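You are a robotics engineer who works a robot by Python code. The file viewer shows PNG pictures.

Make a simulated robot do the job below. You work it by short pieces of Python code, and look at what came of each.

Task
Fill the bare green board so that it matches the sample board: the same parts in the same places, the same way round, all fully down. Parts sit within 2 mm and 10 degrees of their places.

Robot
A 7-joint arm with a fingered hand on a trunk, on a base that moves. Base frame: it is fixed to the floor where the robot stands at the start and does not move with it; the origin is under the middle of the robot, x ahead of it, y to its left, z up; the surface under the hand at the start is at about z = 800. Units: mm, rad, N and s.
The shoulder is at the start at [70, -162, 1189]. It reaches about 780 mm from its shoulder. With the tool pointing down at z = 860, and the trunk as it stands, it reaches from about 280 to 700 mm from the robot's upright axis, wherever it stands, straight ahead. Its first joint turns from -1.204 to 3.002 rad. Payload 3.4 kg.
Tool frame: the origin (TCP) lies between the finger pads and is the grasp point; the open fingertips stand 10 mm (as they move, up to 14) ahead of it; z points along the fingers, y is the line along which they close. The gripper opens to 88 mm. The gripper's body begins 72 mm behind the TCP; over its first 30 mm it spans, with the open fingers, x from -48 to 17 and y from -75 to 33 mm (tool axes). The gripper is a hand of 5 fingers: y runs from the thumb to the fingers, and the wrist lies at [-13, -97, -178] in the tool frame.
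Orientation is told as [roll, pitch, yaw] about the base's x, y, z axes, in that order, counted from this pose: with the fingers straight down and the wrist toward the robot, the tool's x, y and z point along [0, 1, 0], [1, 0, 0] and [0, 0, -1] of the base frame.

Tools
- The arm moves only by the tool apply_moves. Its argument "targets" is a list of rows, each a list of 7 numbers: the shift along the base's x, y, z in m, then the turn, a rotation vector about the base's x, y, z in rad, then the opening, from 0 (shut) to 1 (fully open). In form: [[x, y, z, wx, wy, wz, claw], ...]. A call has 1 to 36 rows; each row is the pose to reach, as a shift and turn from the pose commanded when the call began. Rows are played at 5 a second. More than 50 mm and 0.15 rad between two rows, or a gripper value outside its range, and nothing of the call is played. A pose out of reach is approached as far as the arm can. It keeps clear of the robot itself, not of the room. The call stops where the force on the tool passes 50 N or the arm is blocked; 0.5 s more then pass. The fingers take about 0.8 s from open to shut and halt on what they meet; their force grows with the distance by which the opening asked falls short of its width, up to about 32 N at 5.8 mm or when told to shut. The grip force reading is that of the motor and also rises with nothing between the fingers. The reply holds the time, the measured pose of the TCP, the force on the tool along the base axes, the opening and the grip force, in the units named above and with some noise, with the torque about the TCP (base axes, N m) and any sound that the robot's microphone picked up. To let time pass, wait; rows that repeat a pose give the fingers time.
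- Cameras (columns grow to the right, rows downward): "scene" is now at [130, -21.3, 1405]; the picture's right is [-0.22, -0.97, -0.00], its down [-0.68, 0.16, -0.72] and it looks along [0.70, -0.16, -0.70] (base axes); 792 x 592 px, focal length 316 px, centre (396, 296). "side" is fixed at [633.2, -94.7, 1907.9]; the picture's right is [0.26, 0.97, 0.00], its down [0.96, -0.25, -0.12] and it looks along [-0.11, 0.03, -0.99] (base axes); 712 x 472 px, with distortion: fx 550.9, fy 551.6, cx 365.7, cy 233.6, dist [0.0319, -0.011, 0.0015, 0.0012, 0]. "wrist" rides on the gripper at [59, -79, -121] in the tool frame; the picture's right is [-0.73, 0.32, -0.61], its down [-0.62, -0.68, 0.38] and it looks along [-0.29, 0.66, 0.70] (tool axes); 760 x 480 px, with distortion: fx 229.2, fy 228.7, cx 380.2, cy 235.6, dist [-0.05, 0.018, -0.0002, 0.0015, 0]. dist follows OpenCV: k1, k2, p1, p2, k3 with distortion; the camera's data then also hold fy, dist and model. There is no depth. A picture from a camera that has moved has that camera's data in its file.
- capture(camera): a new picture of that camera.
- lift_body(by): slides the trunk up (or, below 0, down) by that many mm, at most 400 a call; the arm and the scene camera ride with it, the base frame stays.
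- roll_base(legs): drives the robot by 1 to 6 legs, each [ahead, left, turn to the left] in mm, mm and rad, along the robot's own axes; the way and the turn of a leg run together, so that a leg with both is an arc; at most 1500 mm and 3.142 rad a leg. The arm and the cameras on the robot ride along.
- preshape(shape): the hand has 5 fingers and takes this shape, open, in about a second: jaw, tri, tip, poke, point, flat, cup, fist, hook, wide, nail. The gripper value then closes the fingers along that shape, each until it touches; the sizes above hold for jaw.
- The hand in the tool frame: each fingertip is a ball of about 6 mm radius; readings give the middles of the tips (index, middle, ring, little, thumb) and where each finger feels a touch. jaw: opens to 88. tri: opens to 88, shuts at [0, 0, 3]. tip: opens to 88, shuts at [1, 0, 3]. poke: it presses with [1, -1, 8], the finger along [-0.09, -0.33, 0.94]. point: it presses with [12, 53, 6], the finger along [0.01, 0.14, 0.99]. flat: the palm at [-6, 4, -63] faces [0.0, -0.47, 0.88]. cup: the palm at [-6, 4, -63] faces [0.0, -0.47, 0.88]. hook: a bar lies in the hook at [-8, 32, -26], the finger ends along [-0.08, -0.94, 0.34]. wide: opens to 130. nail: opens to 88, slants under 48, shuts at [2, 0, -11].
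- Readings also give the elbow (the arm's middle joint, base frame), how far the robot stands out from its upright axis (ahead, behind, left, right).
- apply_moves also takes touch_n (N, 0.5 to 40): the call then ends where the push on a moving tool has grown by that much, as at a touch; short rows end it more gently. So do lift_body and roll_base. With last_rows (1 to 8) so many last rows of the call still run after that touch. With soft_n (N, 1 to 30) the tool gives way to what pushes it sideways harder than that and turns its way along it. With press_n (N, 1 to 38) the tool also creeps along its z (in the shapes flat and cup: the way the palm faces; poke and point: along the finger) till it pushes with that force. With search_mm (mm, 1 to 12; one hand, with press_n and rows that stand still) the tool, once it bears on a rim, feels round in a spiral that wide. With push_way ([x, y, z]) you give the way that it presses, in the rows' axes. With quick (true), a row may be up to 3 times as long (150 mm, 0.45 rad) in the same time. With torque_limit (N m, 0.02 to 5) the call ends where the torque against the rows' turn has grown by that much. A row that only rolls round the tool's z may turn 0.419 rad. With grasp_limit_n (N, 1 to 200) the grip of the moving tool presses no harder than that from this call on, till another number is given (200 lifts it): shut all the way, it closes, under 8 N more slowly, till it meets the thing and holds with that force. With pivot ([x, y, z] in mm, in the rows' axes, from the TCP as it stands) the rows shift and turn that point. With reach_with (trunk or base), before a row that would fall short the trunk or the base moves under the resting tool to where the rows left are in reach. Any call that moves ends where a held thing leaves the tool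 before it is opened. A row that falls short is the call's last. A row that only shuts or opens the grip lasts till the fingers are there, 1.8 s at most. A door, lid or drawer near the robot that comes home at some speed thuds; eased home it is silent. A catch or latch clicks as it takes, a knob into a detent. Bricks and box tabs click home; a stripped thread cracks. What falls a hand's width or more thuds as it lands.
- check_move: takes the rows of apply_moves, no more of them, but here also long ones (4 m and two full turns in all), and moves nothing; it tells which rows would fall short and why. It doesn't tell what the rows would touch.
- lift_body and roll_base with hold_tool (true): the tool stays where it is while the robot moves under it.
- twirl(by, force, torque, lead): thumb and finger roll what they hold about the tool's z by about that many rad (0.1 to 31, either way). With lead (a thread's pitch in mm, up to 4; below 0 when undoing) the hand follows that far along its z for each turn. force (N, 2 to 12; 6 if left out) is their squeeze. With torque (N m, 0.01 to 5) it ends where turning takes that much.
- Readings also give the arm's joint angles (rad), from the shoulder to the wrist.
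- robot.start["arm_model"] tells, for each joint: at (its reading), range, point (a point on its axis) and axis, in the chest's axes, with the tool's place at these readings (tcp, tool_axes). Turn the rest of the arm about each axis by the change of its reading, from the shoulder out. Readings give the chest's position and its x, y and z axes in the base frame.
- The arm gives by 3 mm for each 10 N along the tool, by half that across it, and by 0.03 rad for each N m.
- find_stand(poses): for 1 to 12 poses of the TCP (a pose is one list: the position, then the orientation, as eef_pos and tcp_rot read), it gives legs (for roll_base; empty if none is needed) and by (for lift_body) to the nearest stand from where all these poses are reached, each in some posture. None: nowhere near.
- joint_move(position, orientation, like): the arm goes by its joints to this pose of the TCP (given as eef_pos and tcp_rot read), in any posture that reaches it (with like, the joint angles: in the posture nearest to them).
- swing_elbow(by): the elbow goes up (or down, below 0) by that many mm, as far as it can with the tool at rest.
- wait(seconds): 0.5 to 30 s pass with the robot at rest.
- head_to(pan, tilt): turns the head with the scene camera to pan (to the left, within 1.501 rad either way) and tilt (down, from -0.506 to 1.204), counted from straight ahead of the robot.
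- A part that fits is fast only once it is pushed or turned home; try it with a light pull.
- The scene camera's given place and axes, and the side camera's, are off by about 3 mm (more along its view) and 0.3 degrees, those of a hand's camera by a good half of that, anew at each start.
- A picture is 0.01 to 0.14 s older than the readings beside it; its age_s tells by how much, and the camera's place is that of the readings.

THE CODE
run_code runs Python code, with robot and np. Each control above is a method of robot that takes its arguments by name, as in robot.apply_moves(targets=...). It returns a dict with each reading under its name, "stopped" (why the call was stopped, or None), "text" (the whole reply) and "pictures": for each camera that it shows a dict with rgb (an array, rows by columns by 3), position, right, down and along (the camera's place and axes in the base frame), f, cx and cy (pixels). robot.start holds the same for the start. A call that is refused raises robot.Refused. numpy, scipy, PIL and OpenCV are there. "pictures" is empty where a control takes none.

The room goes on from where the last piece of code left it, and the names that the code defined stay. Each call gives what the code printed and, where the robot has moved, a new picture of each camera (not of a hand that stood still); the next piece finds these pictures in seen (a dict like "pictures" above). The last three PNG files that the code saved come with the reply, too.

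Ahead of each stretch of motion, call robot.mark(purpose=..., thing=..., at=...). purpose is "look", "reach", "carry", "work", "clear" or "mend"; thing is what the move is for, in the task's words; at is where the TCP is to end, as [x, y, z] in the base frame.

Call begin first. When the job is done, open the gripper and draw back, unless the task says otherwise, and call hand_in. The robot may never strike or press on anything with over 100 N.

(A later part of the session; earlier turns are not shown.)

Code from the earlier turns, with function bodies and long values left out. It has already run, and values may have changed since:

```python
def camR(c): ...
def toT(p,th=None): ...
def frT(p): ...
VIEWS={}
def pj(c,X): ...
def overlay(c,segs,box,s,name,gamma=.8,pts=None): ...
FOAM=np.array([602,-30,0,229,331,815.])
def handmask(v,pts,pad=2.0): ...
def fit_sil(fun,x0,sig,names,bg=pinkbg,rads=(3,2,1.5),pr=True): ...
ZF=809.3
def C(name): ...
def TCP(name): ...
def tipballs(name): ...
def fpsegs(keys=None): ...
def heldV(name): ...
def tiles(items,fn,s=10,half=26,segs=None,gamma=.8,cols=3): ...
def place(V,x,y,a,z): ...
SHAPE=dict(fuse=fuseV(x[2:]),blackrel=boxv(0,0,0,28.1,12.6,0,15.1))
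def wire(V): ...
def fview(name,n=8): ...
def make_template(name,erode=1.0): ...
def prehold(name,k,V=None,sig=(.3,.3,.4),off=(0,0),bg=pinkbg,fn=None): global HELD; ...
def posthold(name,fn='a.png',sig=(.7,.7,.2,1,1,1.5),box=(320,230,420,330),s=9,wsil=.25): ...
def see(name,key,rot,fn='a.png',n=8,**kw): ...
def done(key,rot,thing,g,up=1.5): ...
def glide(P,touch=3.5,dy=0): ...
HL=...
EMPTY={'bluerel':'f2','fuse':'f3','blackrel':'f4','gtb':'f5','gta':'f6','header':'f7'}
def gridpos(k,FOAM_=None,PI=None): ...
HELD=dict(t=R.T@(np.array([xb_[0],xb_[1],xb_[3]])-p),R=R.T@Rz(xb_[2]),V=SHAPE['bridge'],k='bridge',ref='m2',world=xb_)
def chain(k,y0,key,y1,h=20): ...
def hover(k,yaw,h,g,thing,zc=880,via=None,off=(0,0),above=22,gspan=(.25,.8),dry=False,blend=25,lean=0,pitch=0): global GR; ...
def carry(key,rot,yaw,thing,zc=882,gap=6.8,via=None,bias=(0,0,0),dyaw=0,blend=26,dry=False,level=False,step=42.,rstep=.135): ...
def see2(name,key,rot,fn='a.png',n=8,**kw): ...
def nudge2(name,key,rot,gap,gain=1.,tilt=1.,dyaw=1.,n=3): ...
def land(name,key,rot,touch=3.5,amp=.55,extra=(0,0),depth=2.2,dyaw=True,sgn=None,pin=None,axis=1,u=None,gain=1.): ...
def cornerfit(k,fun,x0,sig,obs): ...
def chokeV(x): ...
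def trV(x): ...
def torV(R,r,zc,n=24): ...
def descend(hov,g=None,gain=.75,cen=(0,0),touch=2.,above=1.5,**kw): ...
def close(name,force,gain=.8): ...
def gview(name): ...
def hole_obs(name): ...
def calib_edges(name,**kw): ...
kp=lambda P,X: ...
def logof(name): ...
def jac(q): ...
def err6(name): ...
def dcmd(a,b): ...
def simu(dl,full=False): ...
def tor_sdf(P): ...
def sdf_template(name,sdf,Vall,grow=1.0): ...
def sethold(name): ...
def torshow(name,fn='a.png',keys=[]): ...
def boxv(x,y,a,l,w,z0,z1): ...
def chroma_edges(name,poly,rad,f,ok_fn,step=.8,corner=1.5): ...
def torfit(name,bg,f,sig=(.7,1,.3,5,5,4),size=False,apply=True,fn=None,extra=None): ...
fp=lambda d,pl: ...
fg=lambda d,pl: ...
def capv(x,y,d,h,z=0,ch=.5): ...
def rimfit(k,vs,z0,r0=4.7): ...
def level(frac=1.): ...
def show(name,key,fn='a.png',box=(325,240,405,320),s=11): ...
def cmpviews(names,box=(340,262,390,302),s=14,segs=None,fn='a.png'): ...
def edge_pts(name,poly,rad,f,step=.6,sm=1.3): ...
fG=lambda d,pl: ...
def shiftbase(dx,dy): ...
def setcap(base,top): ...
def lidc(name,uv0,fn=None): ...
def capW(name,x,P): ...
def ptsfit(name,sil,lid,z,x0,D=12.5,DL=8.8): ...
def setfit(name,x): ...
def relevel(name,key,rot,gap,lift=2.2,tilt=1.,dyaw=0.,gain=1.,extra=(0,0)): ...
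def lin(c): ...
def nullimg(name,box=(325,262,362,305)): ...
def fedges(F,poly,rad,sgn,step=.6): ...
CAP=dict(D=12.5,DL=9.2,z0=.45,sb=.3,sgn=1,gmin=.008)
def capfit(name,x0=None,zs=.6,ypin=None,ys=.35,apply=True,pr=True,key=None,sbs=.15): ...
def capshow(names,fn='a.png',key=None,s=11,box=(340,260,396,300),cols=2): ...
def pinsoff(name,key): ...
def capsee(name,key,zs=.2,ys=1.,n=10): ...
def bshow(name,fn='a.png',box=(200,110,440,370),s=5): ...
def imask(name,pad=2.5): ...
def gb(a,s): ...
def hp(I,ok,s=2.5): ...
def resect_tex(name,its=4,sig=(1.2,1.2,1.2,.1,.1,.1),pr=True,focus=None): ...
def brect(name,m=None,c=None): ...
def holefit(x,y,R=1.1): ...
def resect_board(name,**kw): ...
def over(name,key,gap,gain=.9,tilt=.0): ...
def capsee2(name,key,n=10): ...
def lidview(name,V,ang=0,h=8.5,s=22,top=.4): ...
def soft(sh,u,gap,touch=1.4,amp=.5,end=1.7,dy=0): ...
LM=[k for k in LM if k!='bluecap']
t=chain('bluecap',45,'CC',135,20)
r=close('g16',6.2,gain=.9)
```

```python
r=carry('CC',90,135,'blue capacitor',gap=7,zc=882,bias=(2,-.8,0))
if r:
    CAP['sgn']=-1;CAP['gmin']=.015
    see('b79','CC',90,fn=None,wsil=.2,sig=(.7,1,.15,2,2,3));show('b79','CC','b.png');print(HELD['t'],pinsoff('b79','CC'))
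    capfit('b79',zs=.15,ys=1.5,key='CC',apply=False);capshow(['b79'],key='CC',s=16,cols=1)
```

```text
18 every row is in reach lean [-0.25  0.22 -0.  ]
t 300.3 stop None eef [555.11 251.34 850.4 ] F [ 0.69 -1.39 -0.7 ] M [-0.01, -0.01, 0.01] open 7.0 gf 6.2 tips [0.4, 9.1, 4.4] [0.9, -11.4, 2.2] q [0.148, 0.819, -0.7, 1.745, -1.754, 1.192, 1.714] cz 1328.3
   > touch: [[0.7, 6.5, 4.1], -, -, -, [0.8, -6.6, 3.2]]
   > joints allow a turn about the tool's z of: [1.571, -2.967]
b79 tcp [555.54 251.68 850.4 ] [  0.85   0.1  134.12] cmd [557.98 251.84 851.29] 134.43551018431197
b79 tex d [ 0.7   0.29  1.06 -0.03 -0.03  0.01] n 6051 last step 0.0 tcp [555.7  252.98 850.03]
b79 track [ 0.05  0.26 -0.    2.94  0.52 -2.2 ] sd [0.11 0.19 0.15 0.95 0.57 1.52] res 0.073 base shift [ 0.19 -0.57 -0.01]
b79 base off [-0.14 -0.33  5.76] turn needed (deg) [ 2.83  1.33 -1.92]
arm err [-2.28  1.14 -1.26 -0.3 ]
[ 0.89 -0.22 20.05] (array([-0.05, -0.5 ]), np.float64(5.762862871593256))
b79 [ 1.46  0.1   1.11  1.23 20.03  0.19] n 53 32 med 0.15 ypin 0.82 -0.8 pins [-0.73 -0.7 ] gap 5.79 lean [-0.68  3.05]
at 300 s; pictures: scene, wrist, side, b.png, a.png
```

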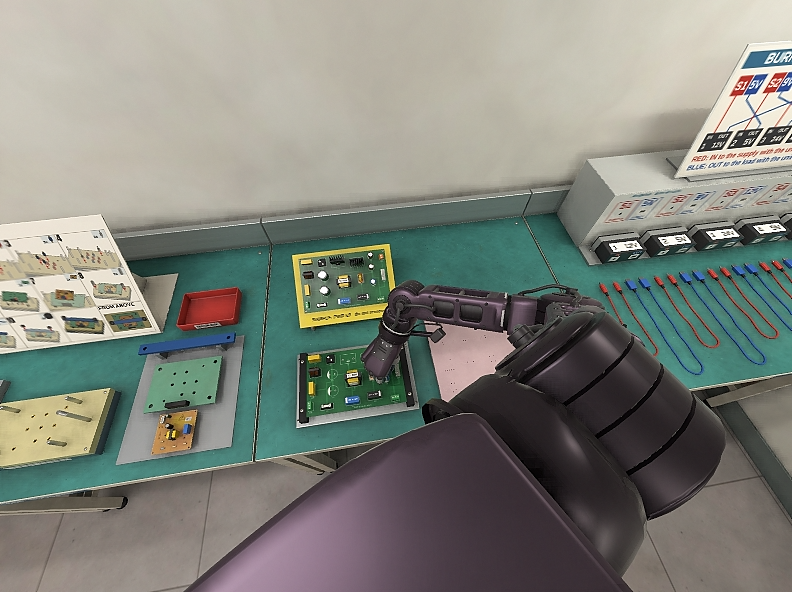

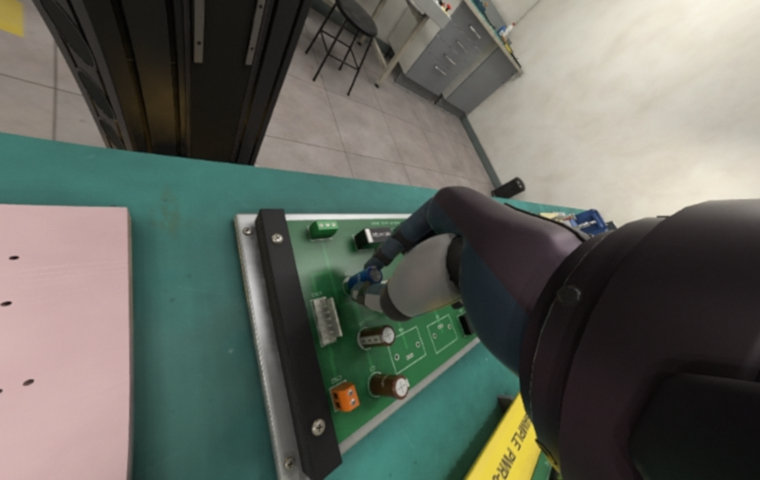

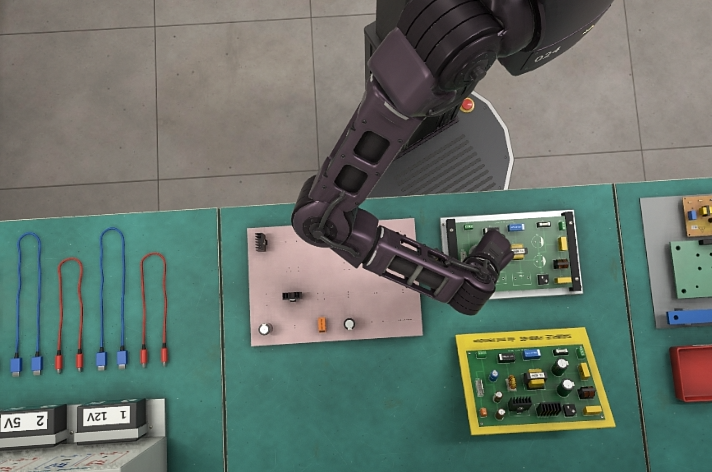

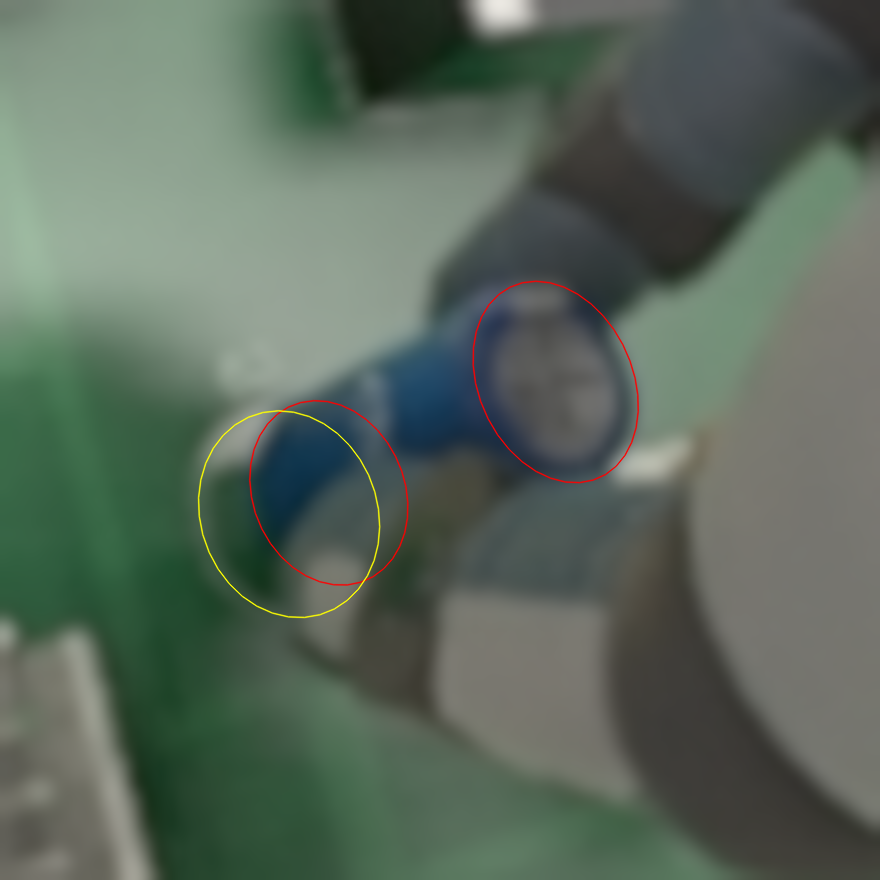

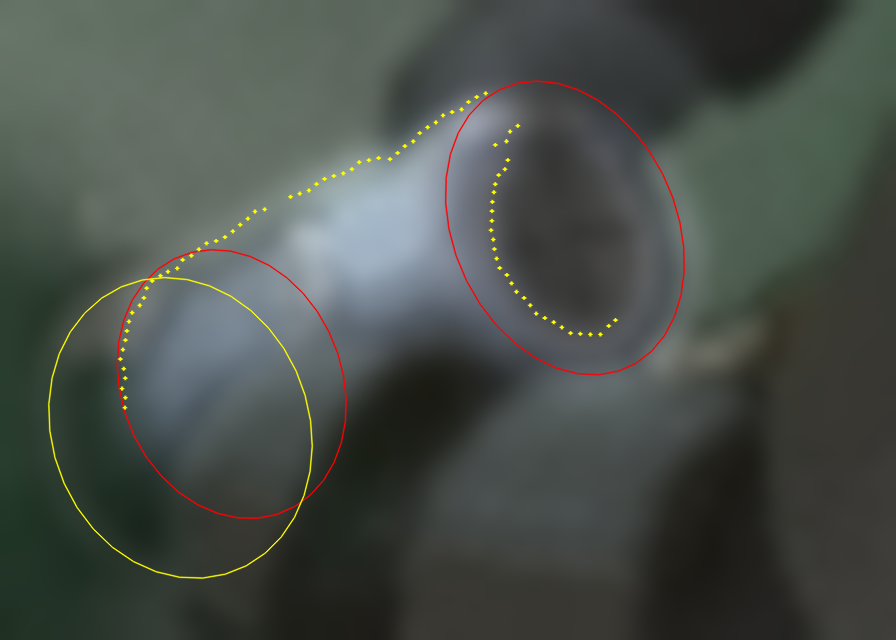

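```python
setfit('b79',np.array([.9,.25,.9,1.1,20.05]));make_template('b79');o,g=pinsoff('b79','CC');print(o,g)
r=soft(-o,(-.7,.71),g)
see('b80','CC',90,fn=None,wsil=0,sig=(.7,1,.3,2,2,3));print(HELD['t'],pinsoff('b80','CC'))
cmpviews(['b79','b80'],fn='a.png',segs=[wire(VIEWS[n]['held'])+[(q,(255,255,0)) for q in fpsegs(['CC'])] for n in['b79','b80']])
```

```text
[-0.42 -0.12] 5.7622266006883365
t 302.3 stop None eef [555.21 252.38 847.9 ] F [ 0.88  0.69 -0.2 ] M [0.0, -0.03, 0.03] open 7.0 gf 6.0 tips [0.4, 9.1, 4.4] [0.9, -11.4, 2.2] q [0.15, 0.813, -0.702, 1.733, -1.754, 1.192, 1.705] cz 1328.4
   > touch: [[1.7, 6.1, 4.3], -, -, -, [1.0, -7.2, 3.1]]
   > joints allow a turn about the tool's z of: [1.571, -2.967]
b80 tcp [556.05 251.63 847.53] [  0.9    0.04 134.15] cmd [558.33 252.03 847.22] 134.43551018431197
b80 tex d [ 0.79 -0.2   1.03  0.   -0.04 -0.02] n 5925 last step 0.0 tcp [555.88 253.   847.42]
b80 track [-0.16 -0.07 -0.04 -0.79 -1.39  0.07] sd [0.13 0.2  0.27 0.67 0.38 0.89] res 0.04 base shift [-0.54  0.14 -0.03]
b80 base off [-0.04  0.5   3.18] turn needed (deg) [ 0.51  1.17 -1.8 ]
arm err [-2.46  0.97  0.19 -0.32]
[ 0.36  0.39 20.02] (array([0.04, 0.47]), np.float64(3.177325876777786))
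at 302 s; pictures: scene, wrist, side, a.png
```

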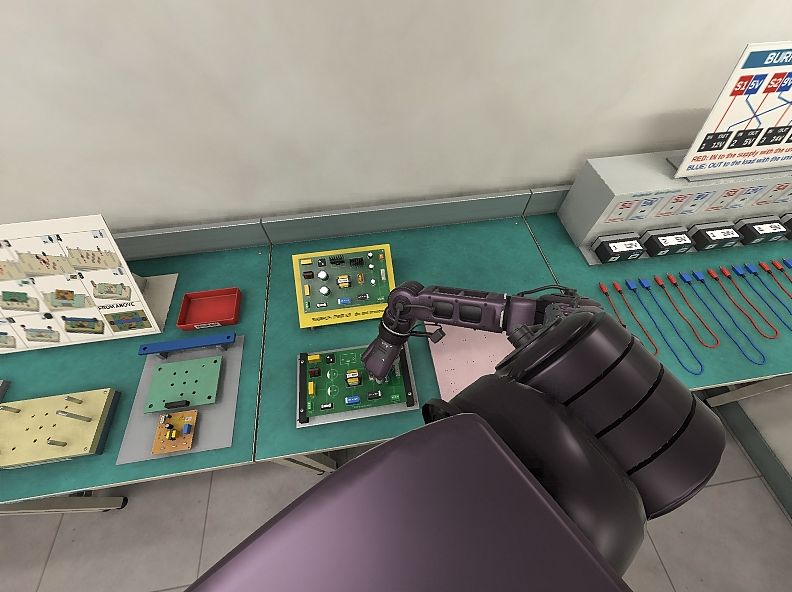

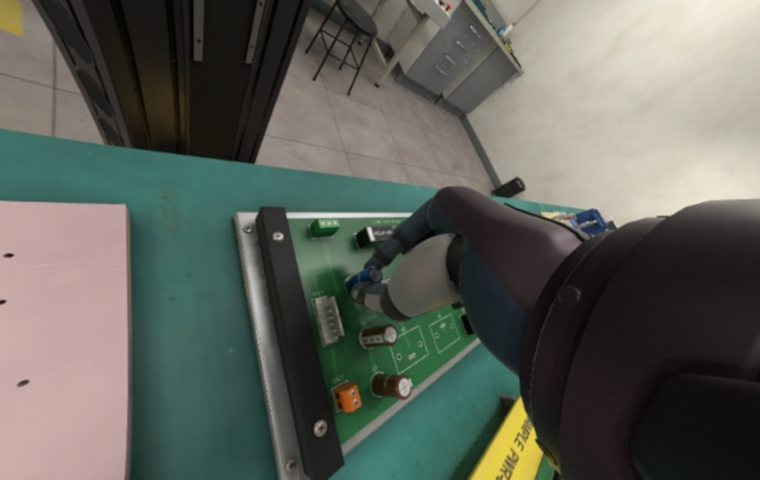

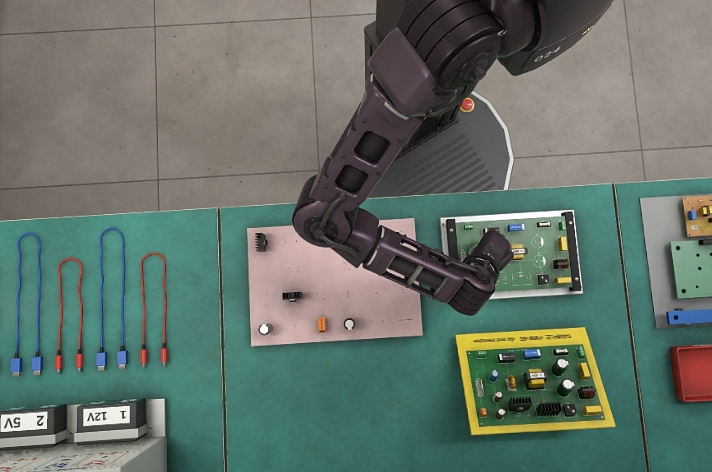

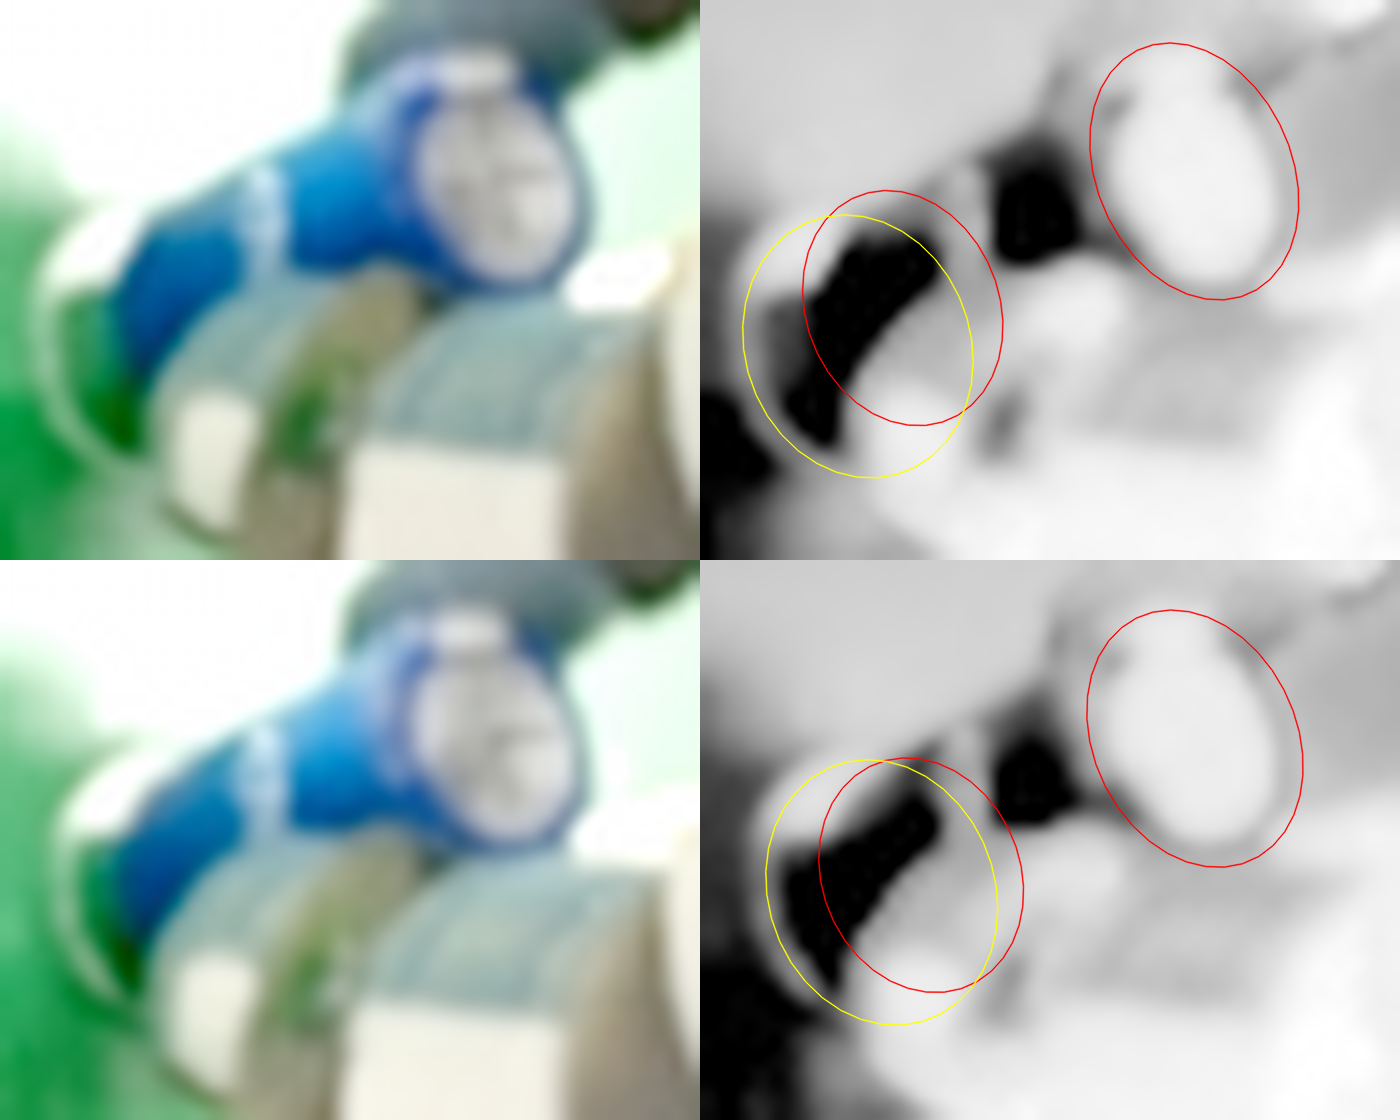

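```python
r=glide([[0,-.1,-.5],[0,-.2,-1.1],[0,-.2,-1.8],[0,-.2,-2.6],[0,-.2,-3.3],[0,-.2,-3.9],[0,-.2,-4.3]],1.7)
see('b81','CC',90,fn=None,wsil=0,sig=(.7,1,.3,2,2,3));print(HELD['t'],pinsoff('b81','CC'))
cmpviews(['b80','b81'],fn='a.png',segs=[wire(VIEWS[n]['held'])+[(q,(255,255,0)) for q in fpsegs(['CC'])] for n in['b80','b81']])
```

```text
t 303.9 stop None eef [555.44 251.72 844.7 ] F [0.04 0.82 0.5 ] M [-0.01, 0.01, -0.01] open 7.0 gf 5.7 tips [0.4, 9.1, 4.4] [-0.5, -10.7, 2.2] q [0.147, 0.808, -0.703, 1.721, -1.754, 1.185, 1.693] cz 1328.4
   > touch: [[-0.1, 6.1, 3.8], -, -, -, [0.5, -6.8, 2.0]]
   > joints allow a turn about the tool's z of: [1.571, -2.967]
b81 tcp [555.59 252.31 843.11] [  0.8   -0.09 134.17] cmd [558.33 251.83 842.92] 134.43551018431197
b81 tex d [ 0.65  0.18 -0.14  0.02  0.01 -0.04] n 6114 last step 0.0 tcp [556.02 252.64 843.48]
b81 track [-0.73 -0.17 -0.04 -1.23 -0.86  0.19] sd [0.14 0.22 0.28 0.71 0.47 1.14] res 0.055 base shift [-0.97  0.17 -0.04]
b81 base off [ 0.39  0.49 -0.76] turn needed (deg) [ 0.45  0.45 -1.71]
arm err [-2.32  0.8   0.56 -0.3 ]
[-0.07  0.42 20.01] (array([0.41, 0.47]), np.float64(-0.7552735918419557))
at 304 s; pictures: scene, wrist, side, a.png
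```

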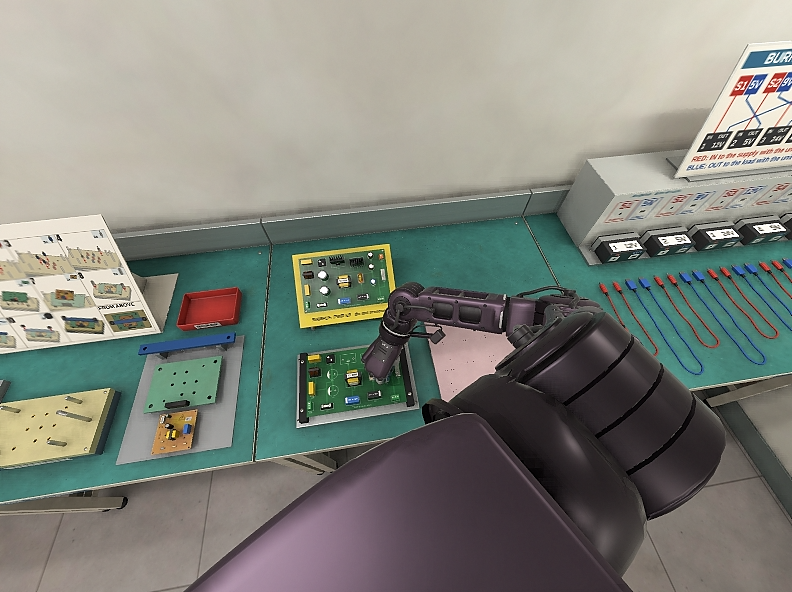

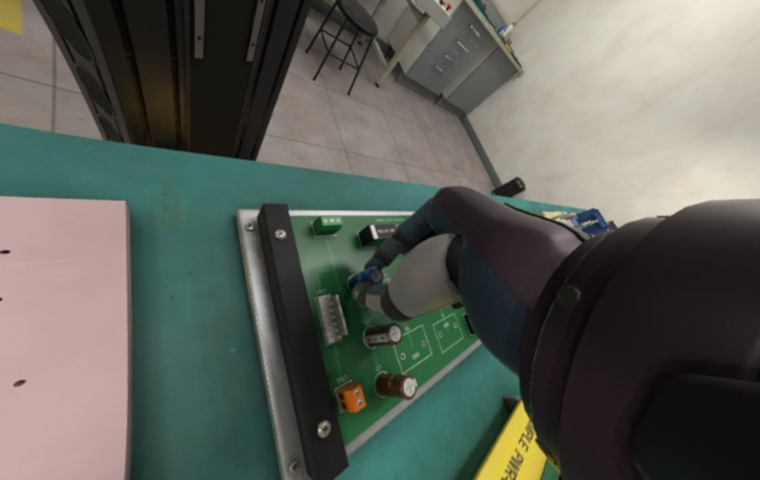

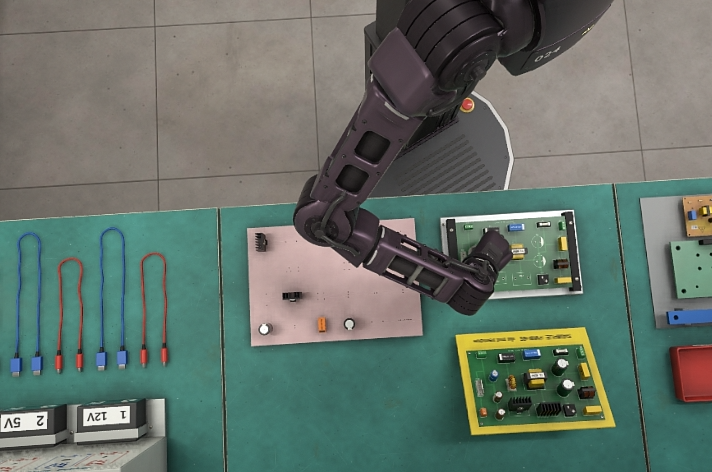

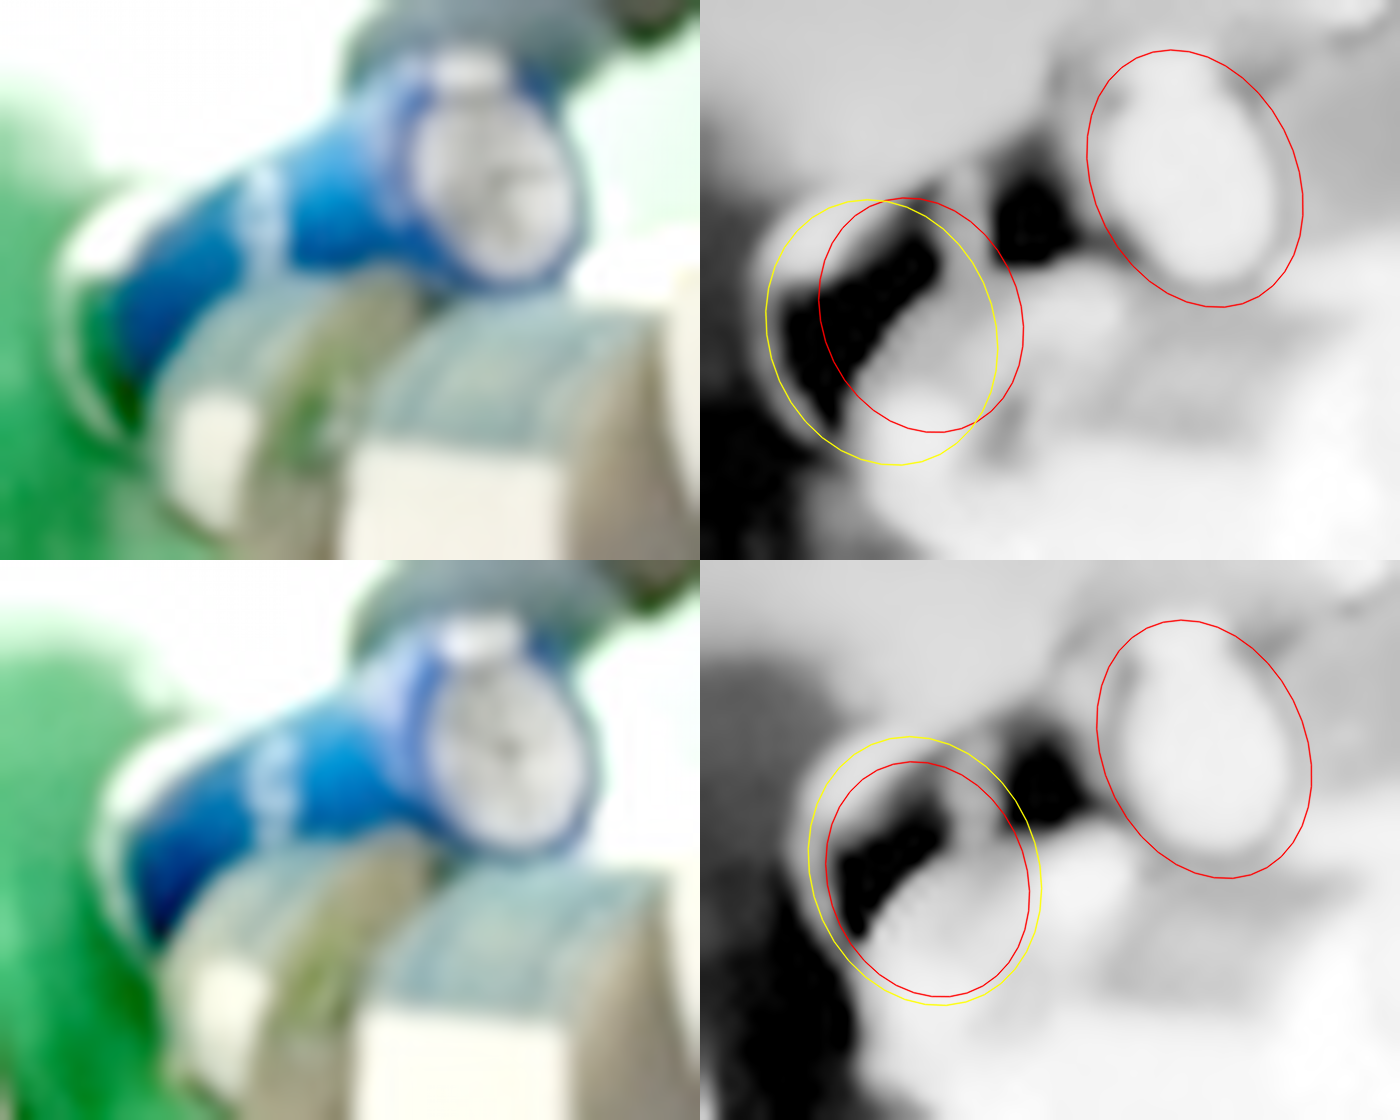

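```python
done('CC',90,'blue capacitor',.19,up=1.2);EMPTY['bluecap']='f17';HL['bluecap']=[(0,2.5),(0,-2.5)]
def bestviews(P,n=6,excl=()):
    o=[]
    for k,v in VIEWS.items():
        if k[0] not in 'fghw' or v['f']>500 or k in excl:continue
        c=C(k);cp=(frT(np.array([P]))-c['position'])@camR(c).T
        if cp[0,2]<30 or np.hypot(*cp[0,:2])>1.7*cp[0,2]:continue
        u=pj(c,P)
        if not(12<u[0,0]<748 and 12<u[0,1]<468) or handmask(v,u,8)[0]:continue
        o.append((cp[0,2],k,np.round(toT(c['position'])-P)))
    return sorted(o,key=lambda q:q[0])[:n]
for k in['hsa','hsb']:
    print(k,[(round(a),b,c) for a,b,c in bestviews(np.r_[gridpos(k),ZF+16],16)])
```

```text
t 304.6 stop None eef [555.64 251.76 844.7 ] F [-0.61  0.49  0.8 ] M [-0.01, -0.01, -0.01] open 12.6 gf 0.0 tips [1.6, 12.3, 5.4] [0.0, -16.0, 3.2] q [0.147, 0.81, -0.705, 1.724, -1.756, 1.187, 1.698] cz 1328.3
   > joints allow a turn about the tool's z of: [1.571, -2.967]
hsa [(77, 'f4', array([-30.,  -3., 139.])), (119, 'h5', array([ 80.,  52., 116.])), (119, 'h15', array([-23.,  58., 125.])), (122, 'g15', array([-26.,  57., 127.])), (138, 'f15', array([-24.,  57., 151.])), (138, 'f5', array([ 83.,  53., 142.])), (184, 'h2', array([-171.,  -80.,  117.])), (197, 'f2', array([-172.,  -79.,  137.])), (202, 'f10', array([ -91., -134.,  122.])), (231, 'f7', array([-83., 274., 139.])), (411, 'w0', array([-275., -167.,  352.]))]
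hsb [(99, 'h1', array([ -2., -26., 118.])), (100, 'g1', array([ -2., -26., 118.])), (103, 'h10', array([ 19., -81., 102.])), (113, 'f10', array([ 22., -80., 122.])), (115, 'h2', array([-59., -26., 117.])), (120, 'h4', array([ 80.,  49., 118.])), (126, 'f1', array([ -2., -22., 160.])), (128, 'f2', array([-59., -24., 137.])), (135, 'f4', array([ 83.,  52., 139.])), (177, 'h5', array([193., 106., 116.])), (197, 'f5', array([195., 107., 142.])), (199, 'f12', array([-26., 275., 147.])), (341, 'w0', array([-163., -113.,  352.]))]
at 305 s; pictures: scene, wrist, side
```

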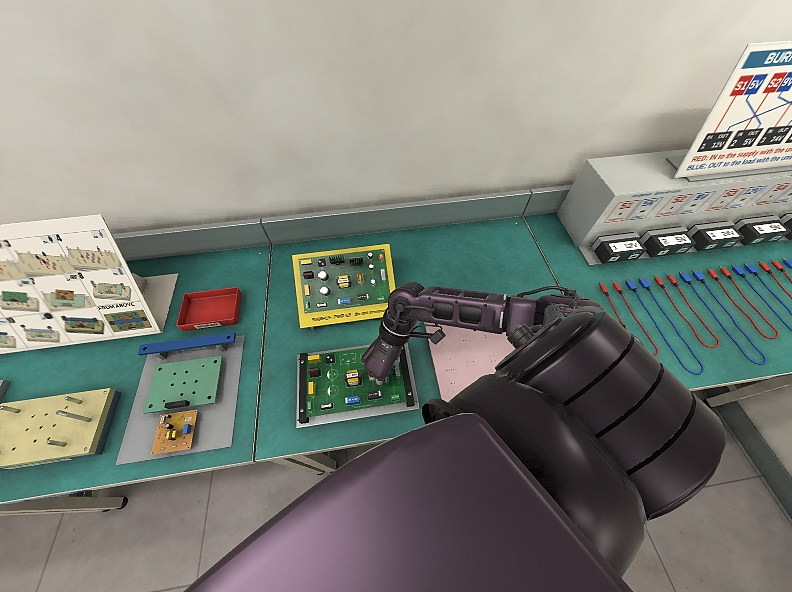

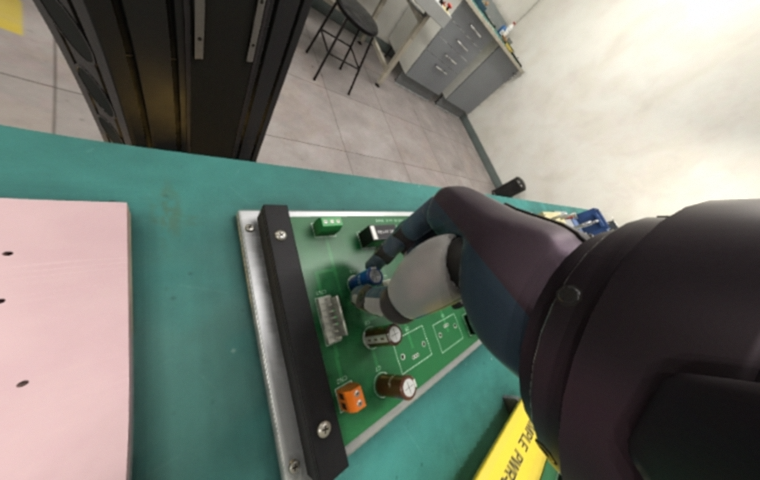

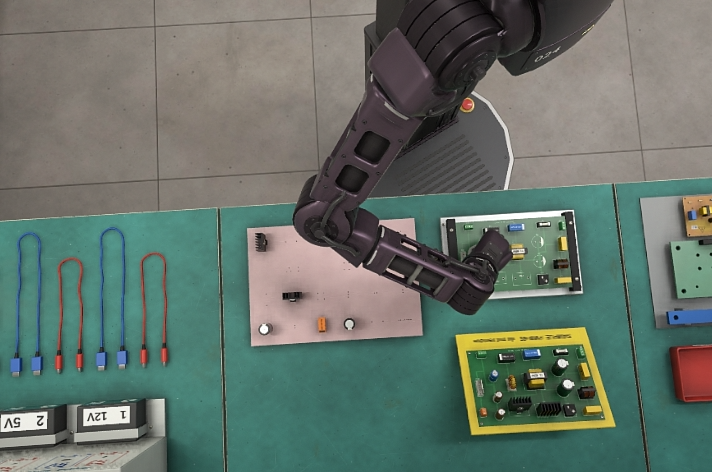

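```python
def hsV(x0=-10.,x1=2.7,W=33.,H=33.):return boxv((x0+x1)/2,0,0,x1-x0,W,0,H)
HSA={'hsa':0,'hsb':90}
def hsW(k,V):return place(V,*gridpos(k),HSA[k]+FOAM[2],ZF)
it=[('f4','hsa'),('h5','hsa'),('h15','hsa'),('h2','hsa'),('f15','hsa'),('f5','hsa')]
tiles([(v,np.r_[gridpos(k),ZF+16]) for v,k in it],'a.png',s=5,half=50,gamma=.45,segs=[wire(hsW(k,hsV())) for v,k in it])
it=[('g1','hsb'),('h10','hsb'),('h2','hsb'),('h4','hsb'),('f4','hsb'),('h5','hsb')]
tiles([(v,np.r_[gridpos(k),ZF+16]) for v,k in it],'b.png',s=5,half=50,gamma=.45,segs=[wire(hsW(k,hsV())) for v,k in it])
```

```text
at 305 s; pictures: a.png, b.png
```

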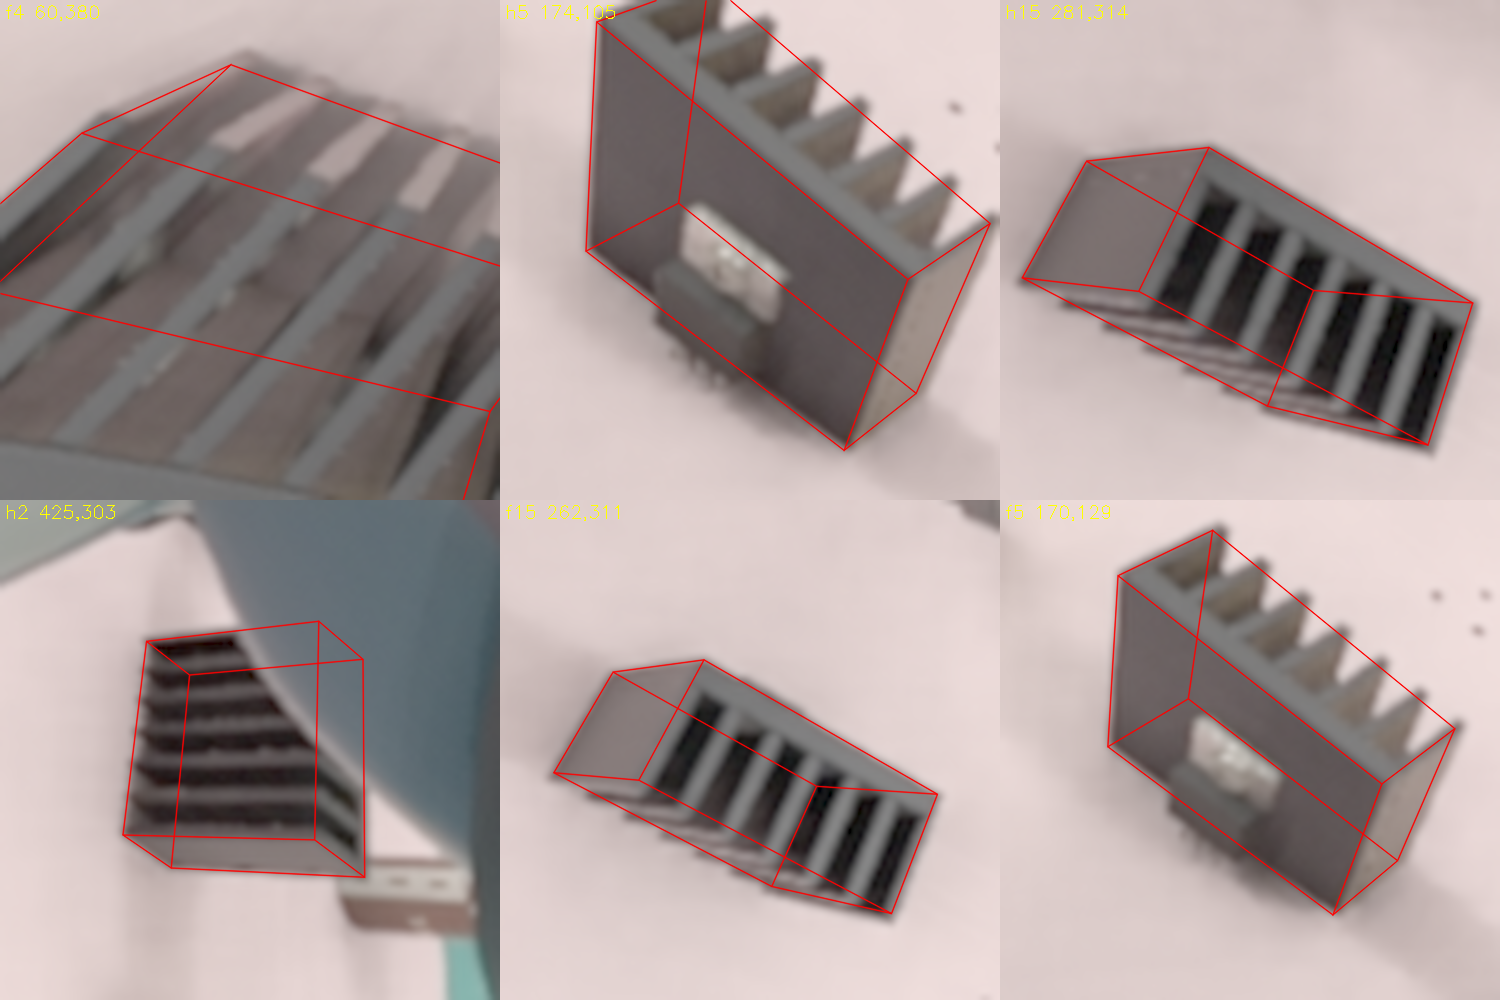

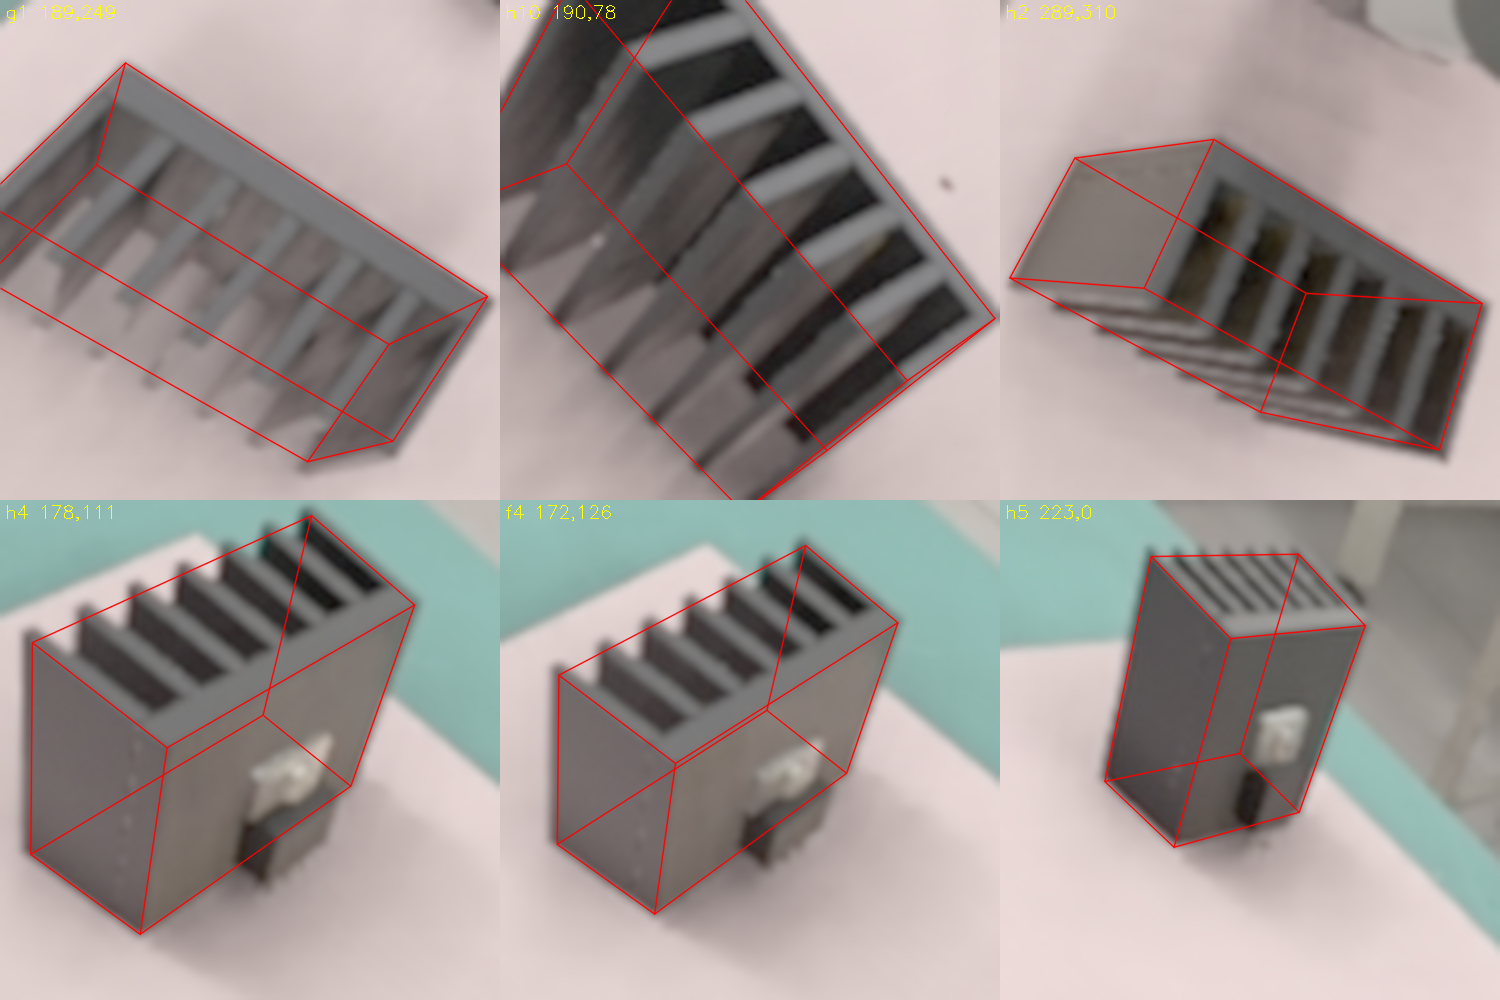

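```python
for k,key,y0,y1 in[('hsb','HS1',0,90),('hsb','HS1',180,270),('hsb','HS2',180,90),('hsa','HS2',90,90),('hsa','HS2',0,0),('hsa','HS2',180,180),('hsa','HS1',-90,90),('hsa','HS1',90,270),('hsa','HS2',270,270),('bigb','BA',-90,180),('bigb','BA',0,-90),('bigb','BA',180,90),('bigb','BA',90,0),('biga','BB',0,90),('biga','BB',90,180)]:
    print(k,key,y0,y1,chain(k,y0,key,y1,32))
```

```text
hsb HS1 0 90 OK
hsb HS1 180 270 OK
hsb HS2 180 90 OK
hsa HS2 90 90 OK
hsa HS2 0 0 (pick rows<=11) would fall short: row 17, 18, 19, 20, 21, 22, 23, 24 (row 17: the arm would meet the robot's body; short by 23.0 mm and 0.0 rad; another posture of th
hsa HS2 180 180 OK
hsa HS1 -90 90 (pick rows<=11) would fall short: row 6, 7, 8, 9, 10, 11, 12, 13, 14, 15, 16, 17, 18 (row 6: the arm would meet the robot's body; short by 14.0 mm and 0.14 rad; anoth
hsa HS1 90 270 OK
hsa HS2 270 270 OK
bigb BA -90 180 (pick rows<=11) would fall short: row 7, 8, 9, 10, 11, 12, 13, 14 (row 7: joint 5, 7 at its end (1 is at the shoulder); short by 27.0 mm and 0.262 rad; another postur
bigb BA 0 -90 (pick rows<=11) would fall short: row 14, 15, 16, 17, 18, 19, 20, 21, 22, 23, 24 (row 14: joint 5, 7 at its end (1 is at the shoulder); short by 18.0 mm and 0.052 rad
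bigb BA 180 90 (pick rows<=11) would fall short: row 9, 10, 11 (row 9: joint 3, 6 at its end (1 is at the shoulder); short by 12.0 mm and 0.017 rad; another posture of the arm reach
bigb BA 90 0 (pick rows<=11) would fall short: row 9, 10, 11, 20, 21, 22, 23, 24 (row 9: joint 6 at its end (1 is at the shoulder); short by 24.0 mm and 0.052 rad; another posture
biga BB 0 90 OK
biga BB 90 180 OK
at 305 s; pictures: scene, wrist, side
```

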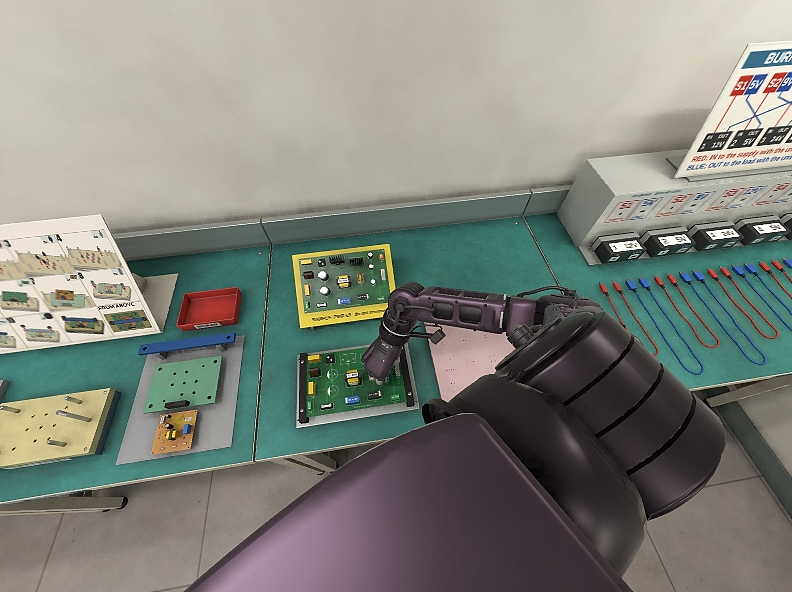

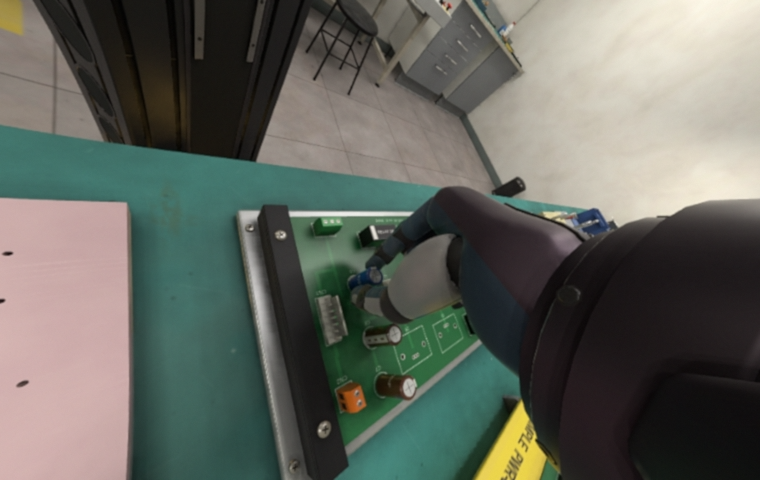

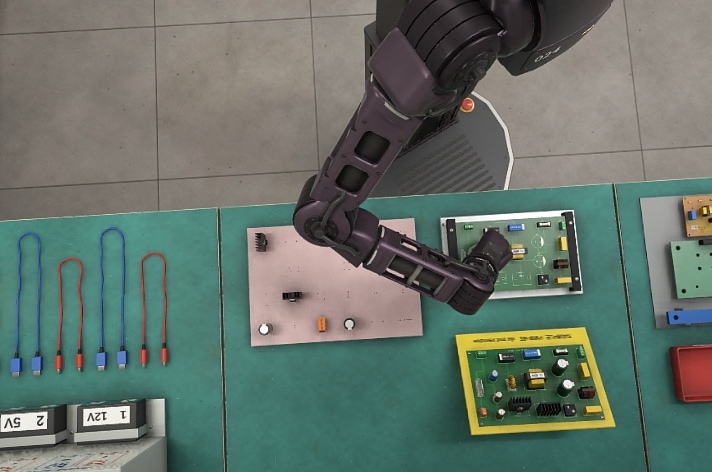

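```python
HSL=np.r_[hsV(-10.5,2.9,33.2,33.1),boxv(5.1,0,0,4.4,10,3.2,12.2),boxv(3.55,0,0,1.3,10,12.2,18.8)]
SHAPE['hsa']=HSL.copy();SHAPE['hsb']=place(HSL,0,0,90,0)
r=hover('hsb',0,33,.49,'heat sink',zc=886,off=(0,-3),gspan=(.25,.8),above=20)
if r:
    fview('f17');prehold('f17','hsb',sig=(.03,.03,.05));overlay(C('f17'),wire(heldV('f17'))+tipballs('f17'),(300,230,420,350),8,'a.png',.55)
```

```text
21 every row is in reach
t 309.4 stop None eef [ 511.27 -168.69  864.1 ] F [0.33 0.37 0.2 ] M [0.02, -0.02, 0.0] open 42.2 gf 0.1 tips [-0.5, 26.6, 3.0] [-0.2, -27.8, 3.1] q [-0.901, 0.236, 0.99, 1.632, -1.857, 0.756, 2.436] cz 1327.4
   > joints allow a turn about the tool's z of: [0.873, -4.887]
f17 tcp [ 511.01 -169.43  864.38] [0.35 0.19 0.28] cmd [ 515.6  -171.64  863.53] 0.18792474200014908
f17 d [ 0.1   0.18  1.09  0.06 -0.01 -0.09] tcp [ 511.51 -169.99  863.55] edges 93 board 0 holes 33 0.12 sil 2 sd z 0.14
    f17:120/0.36
off grid [ 0.01 -0.    0.03]
at 309 s; pictures: scene, wrist, side, a.png
```

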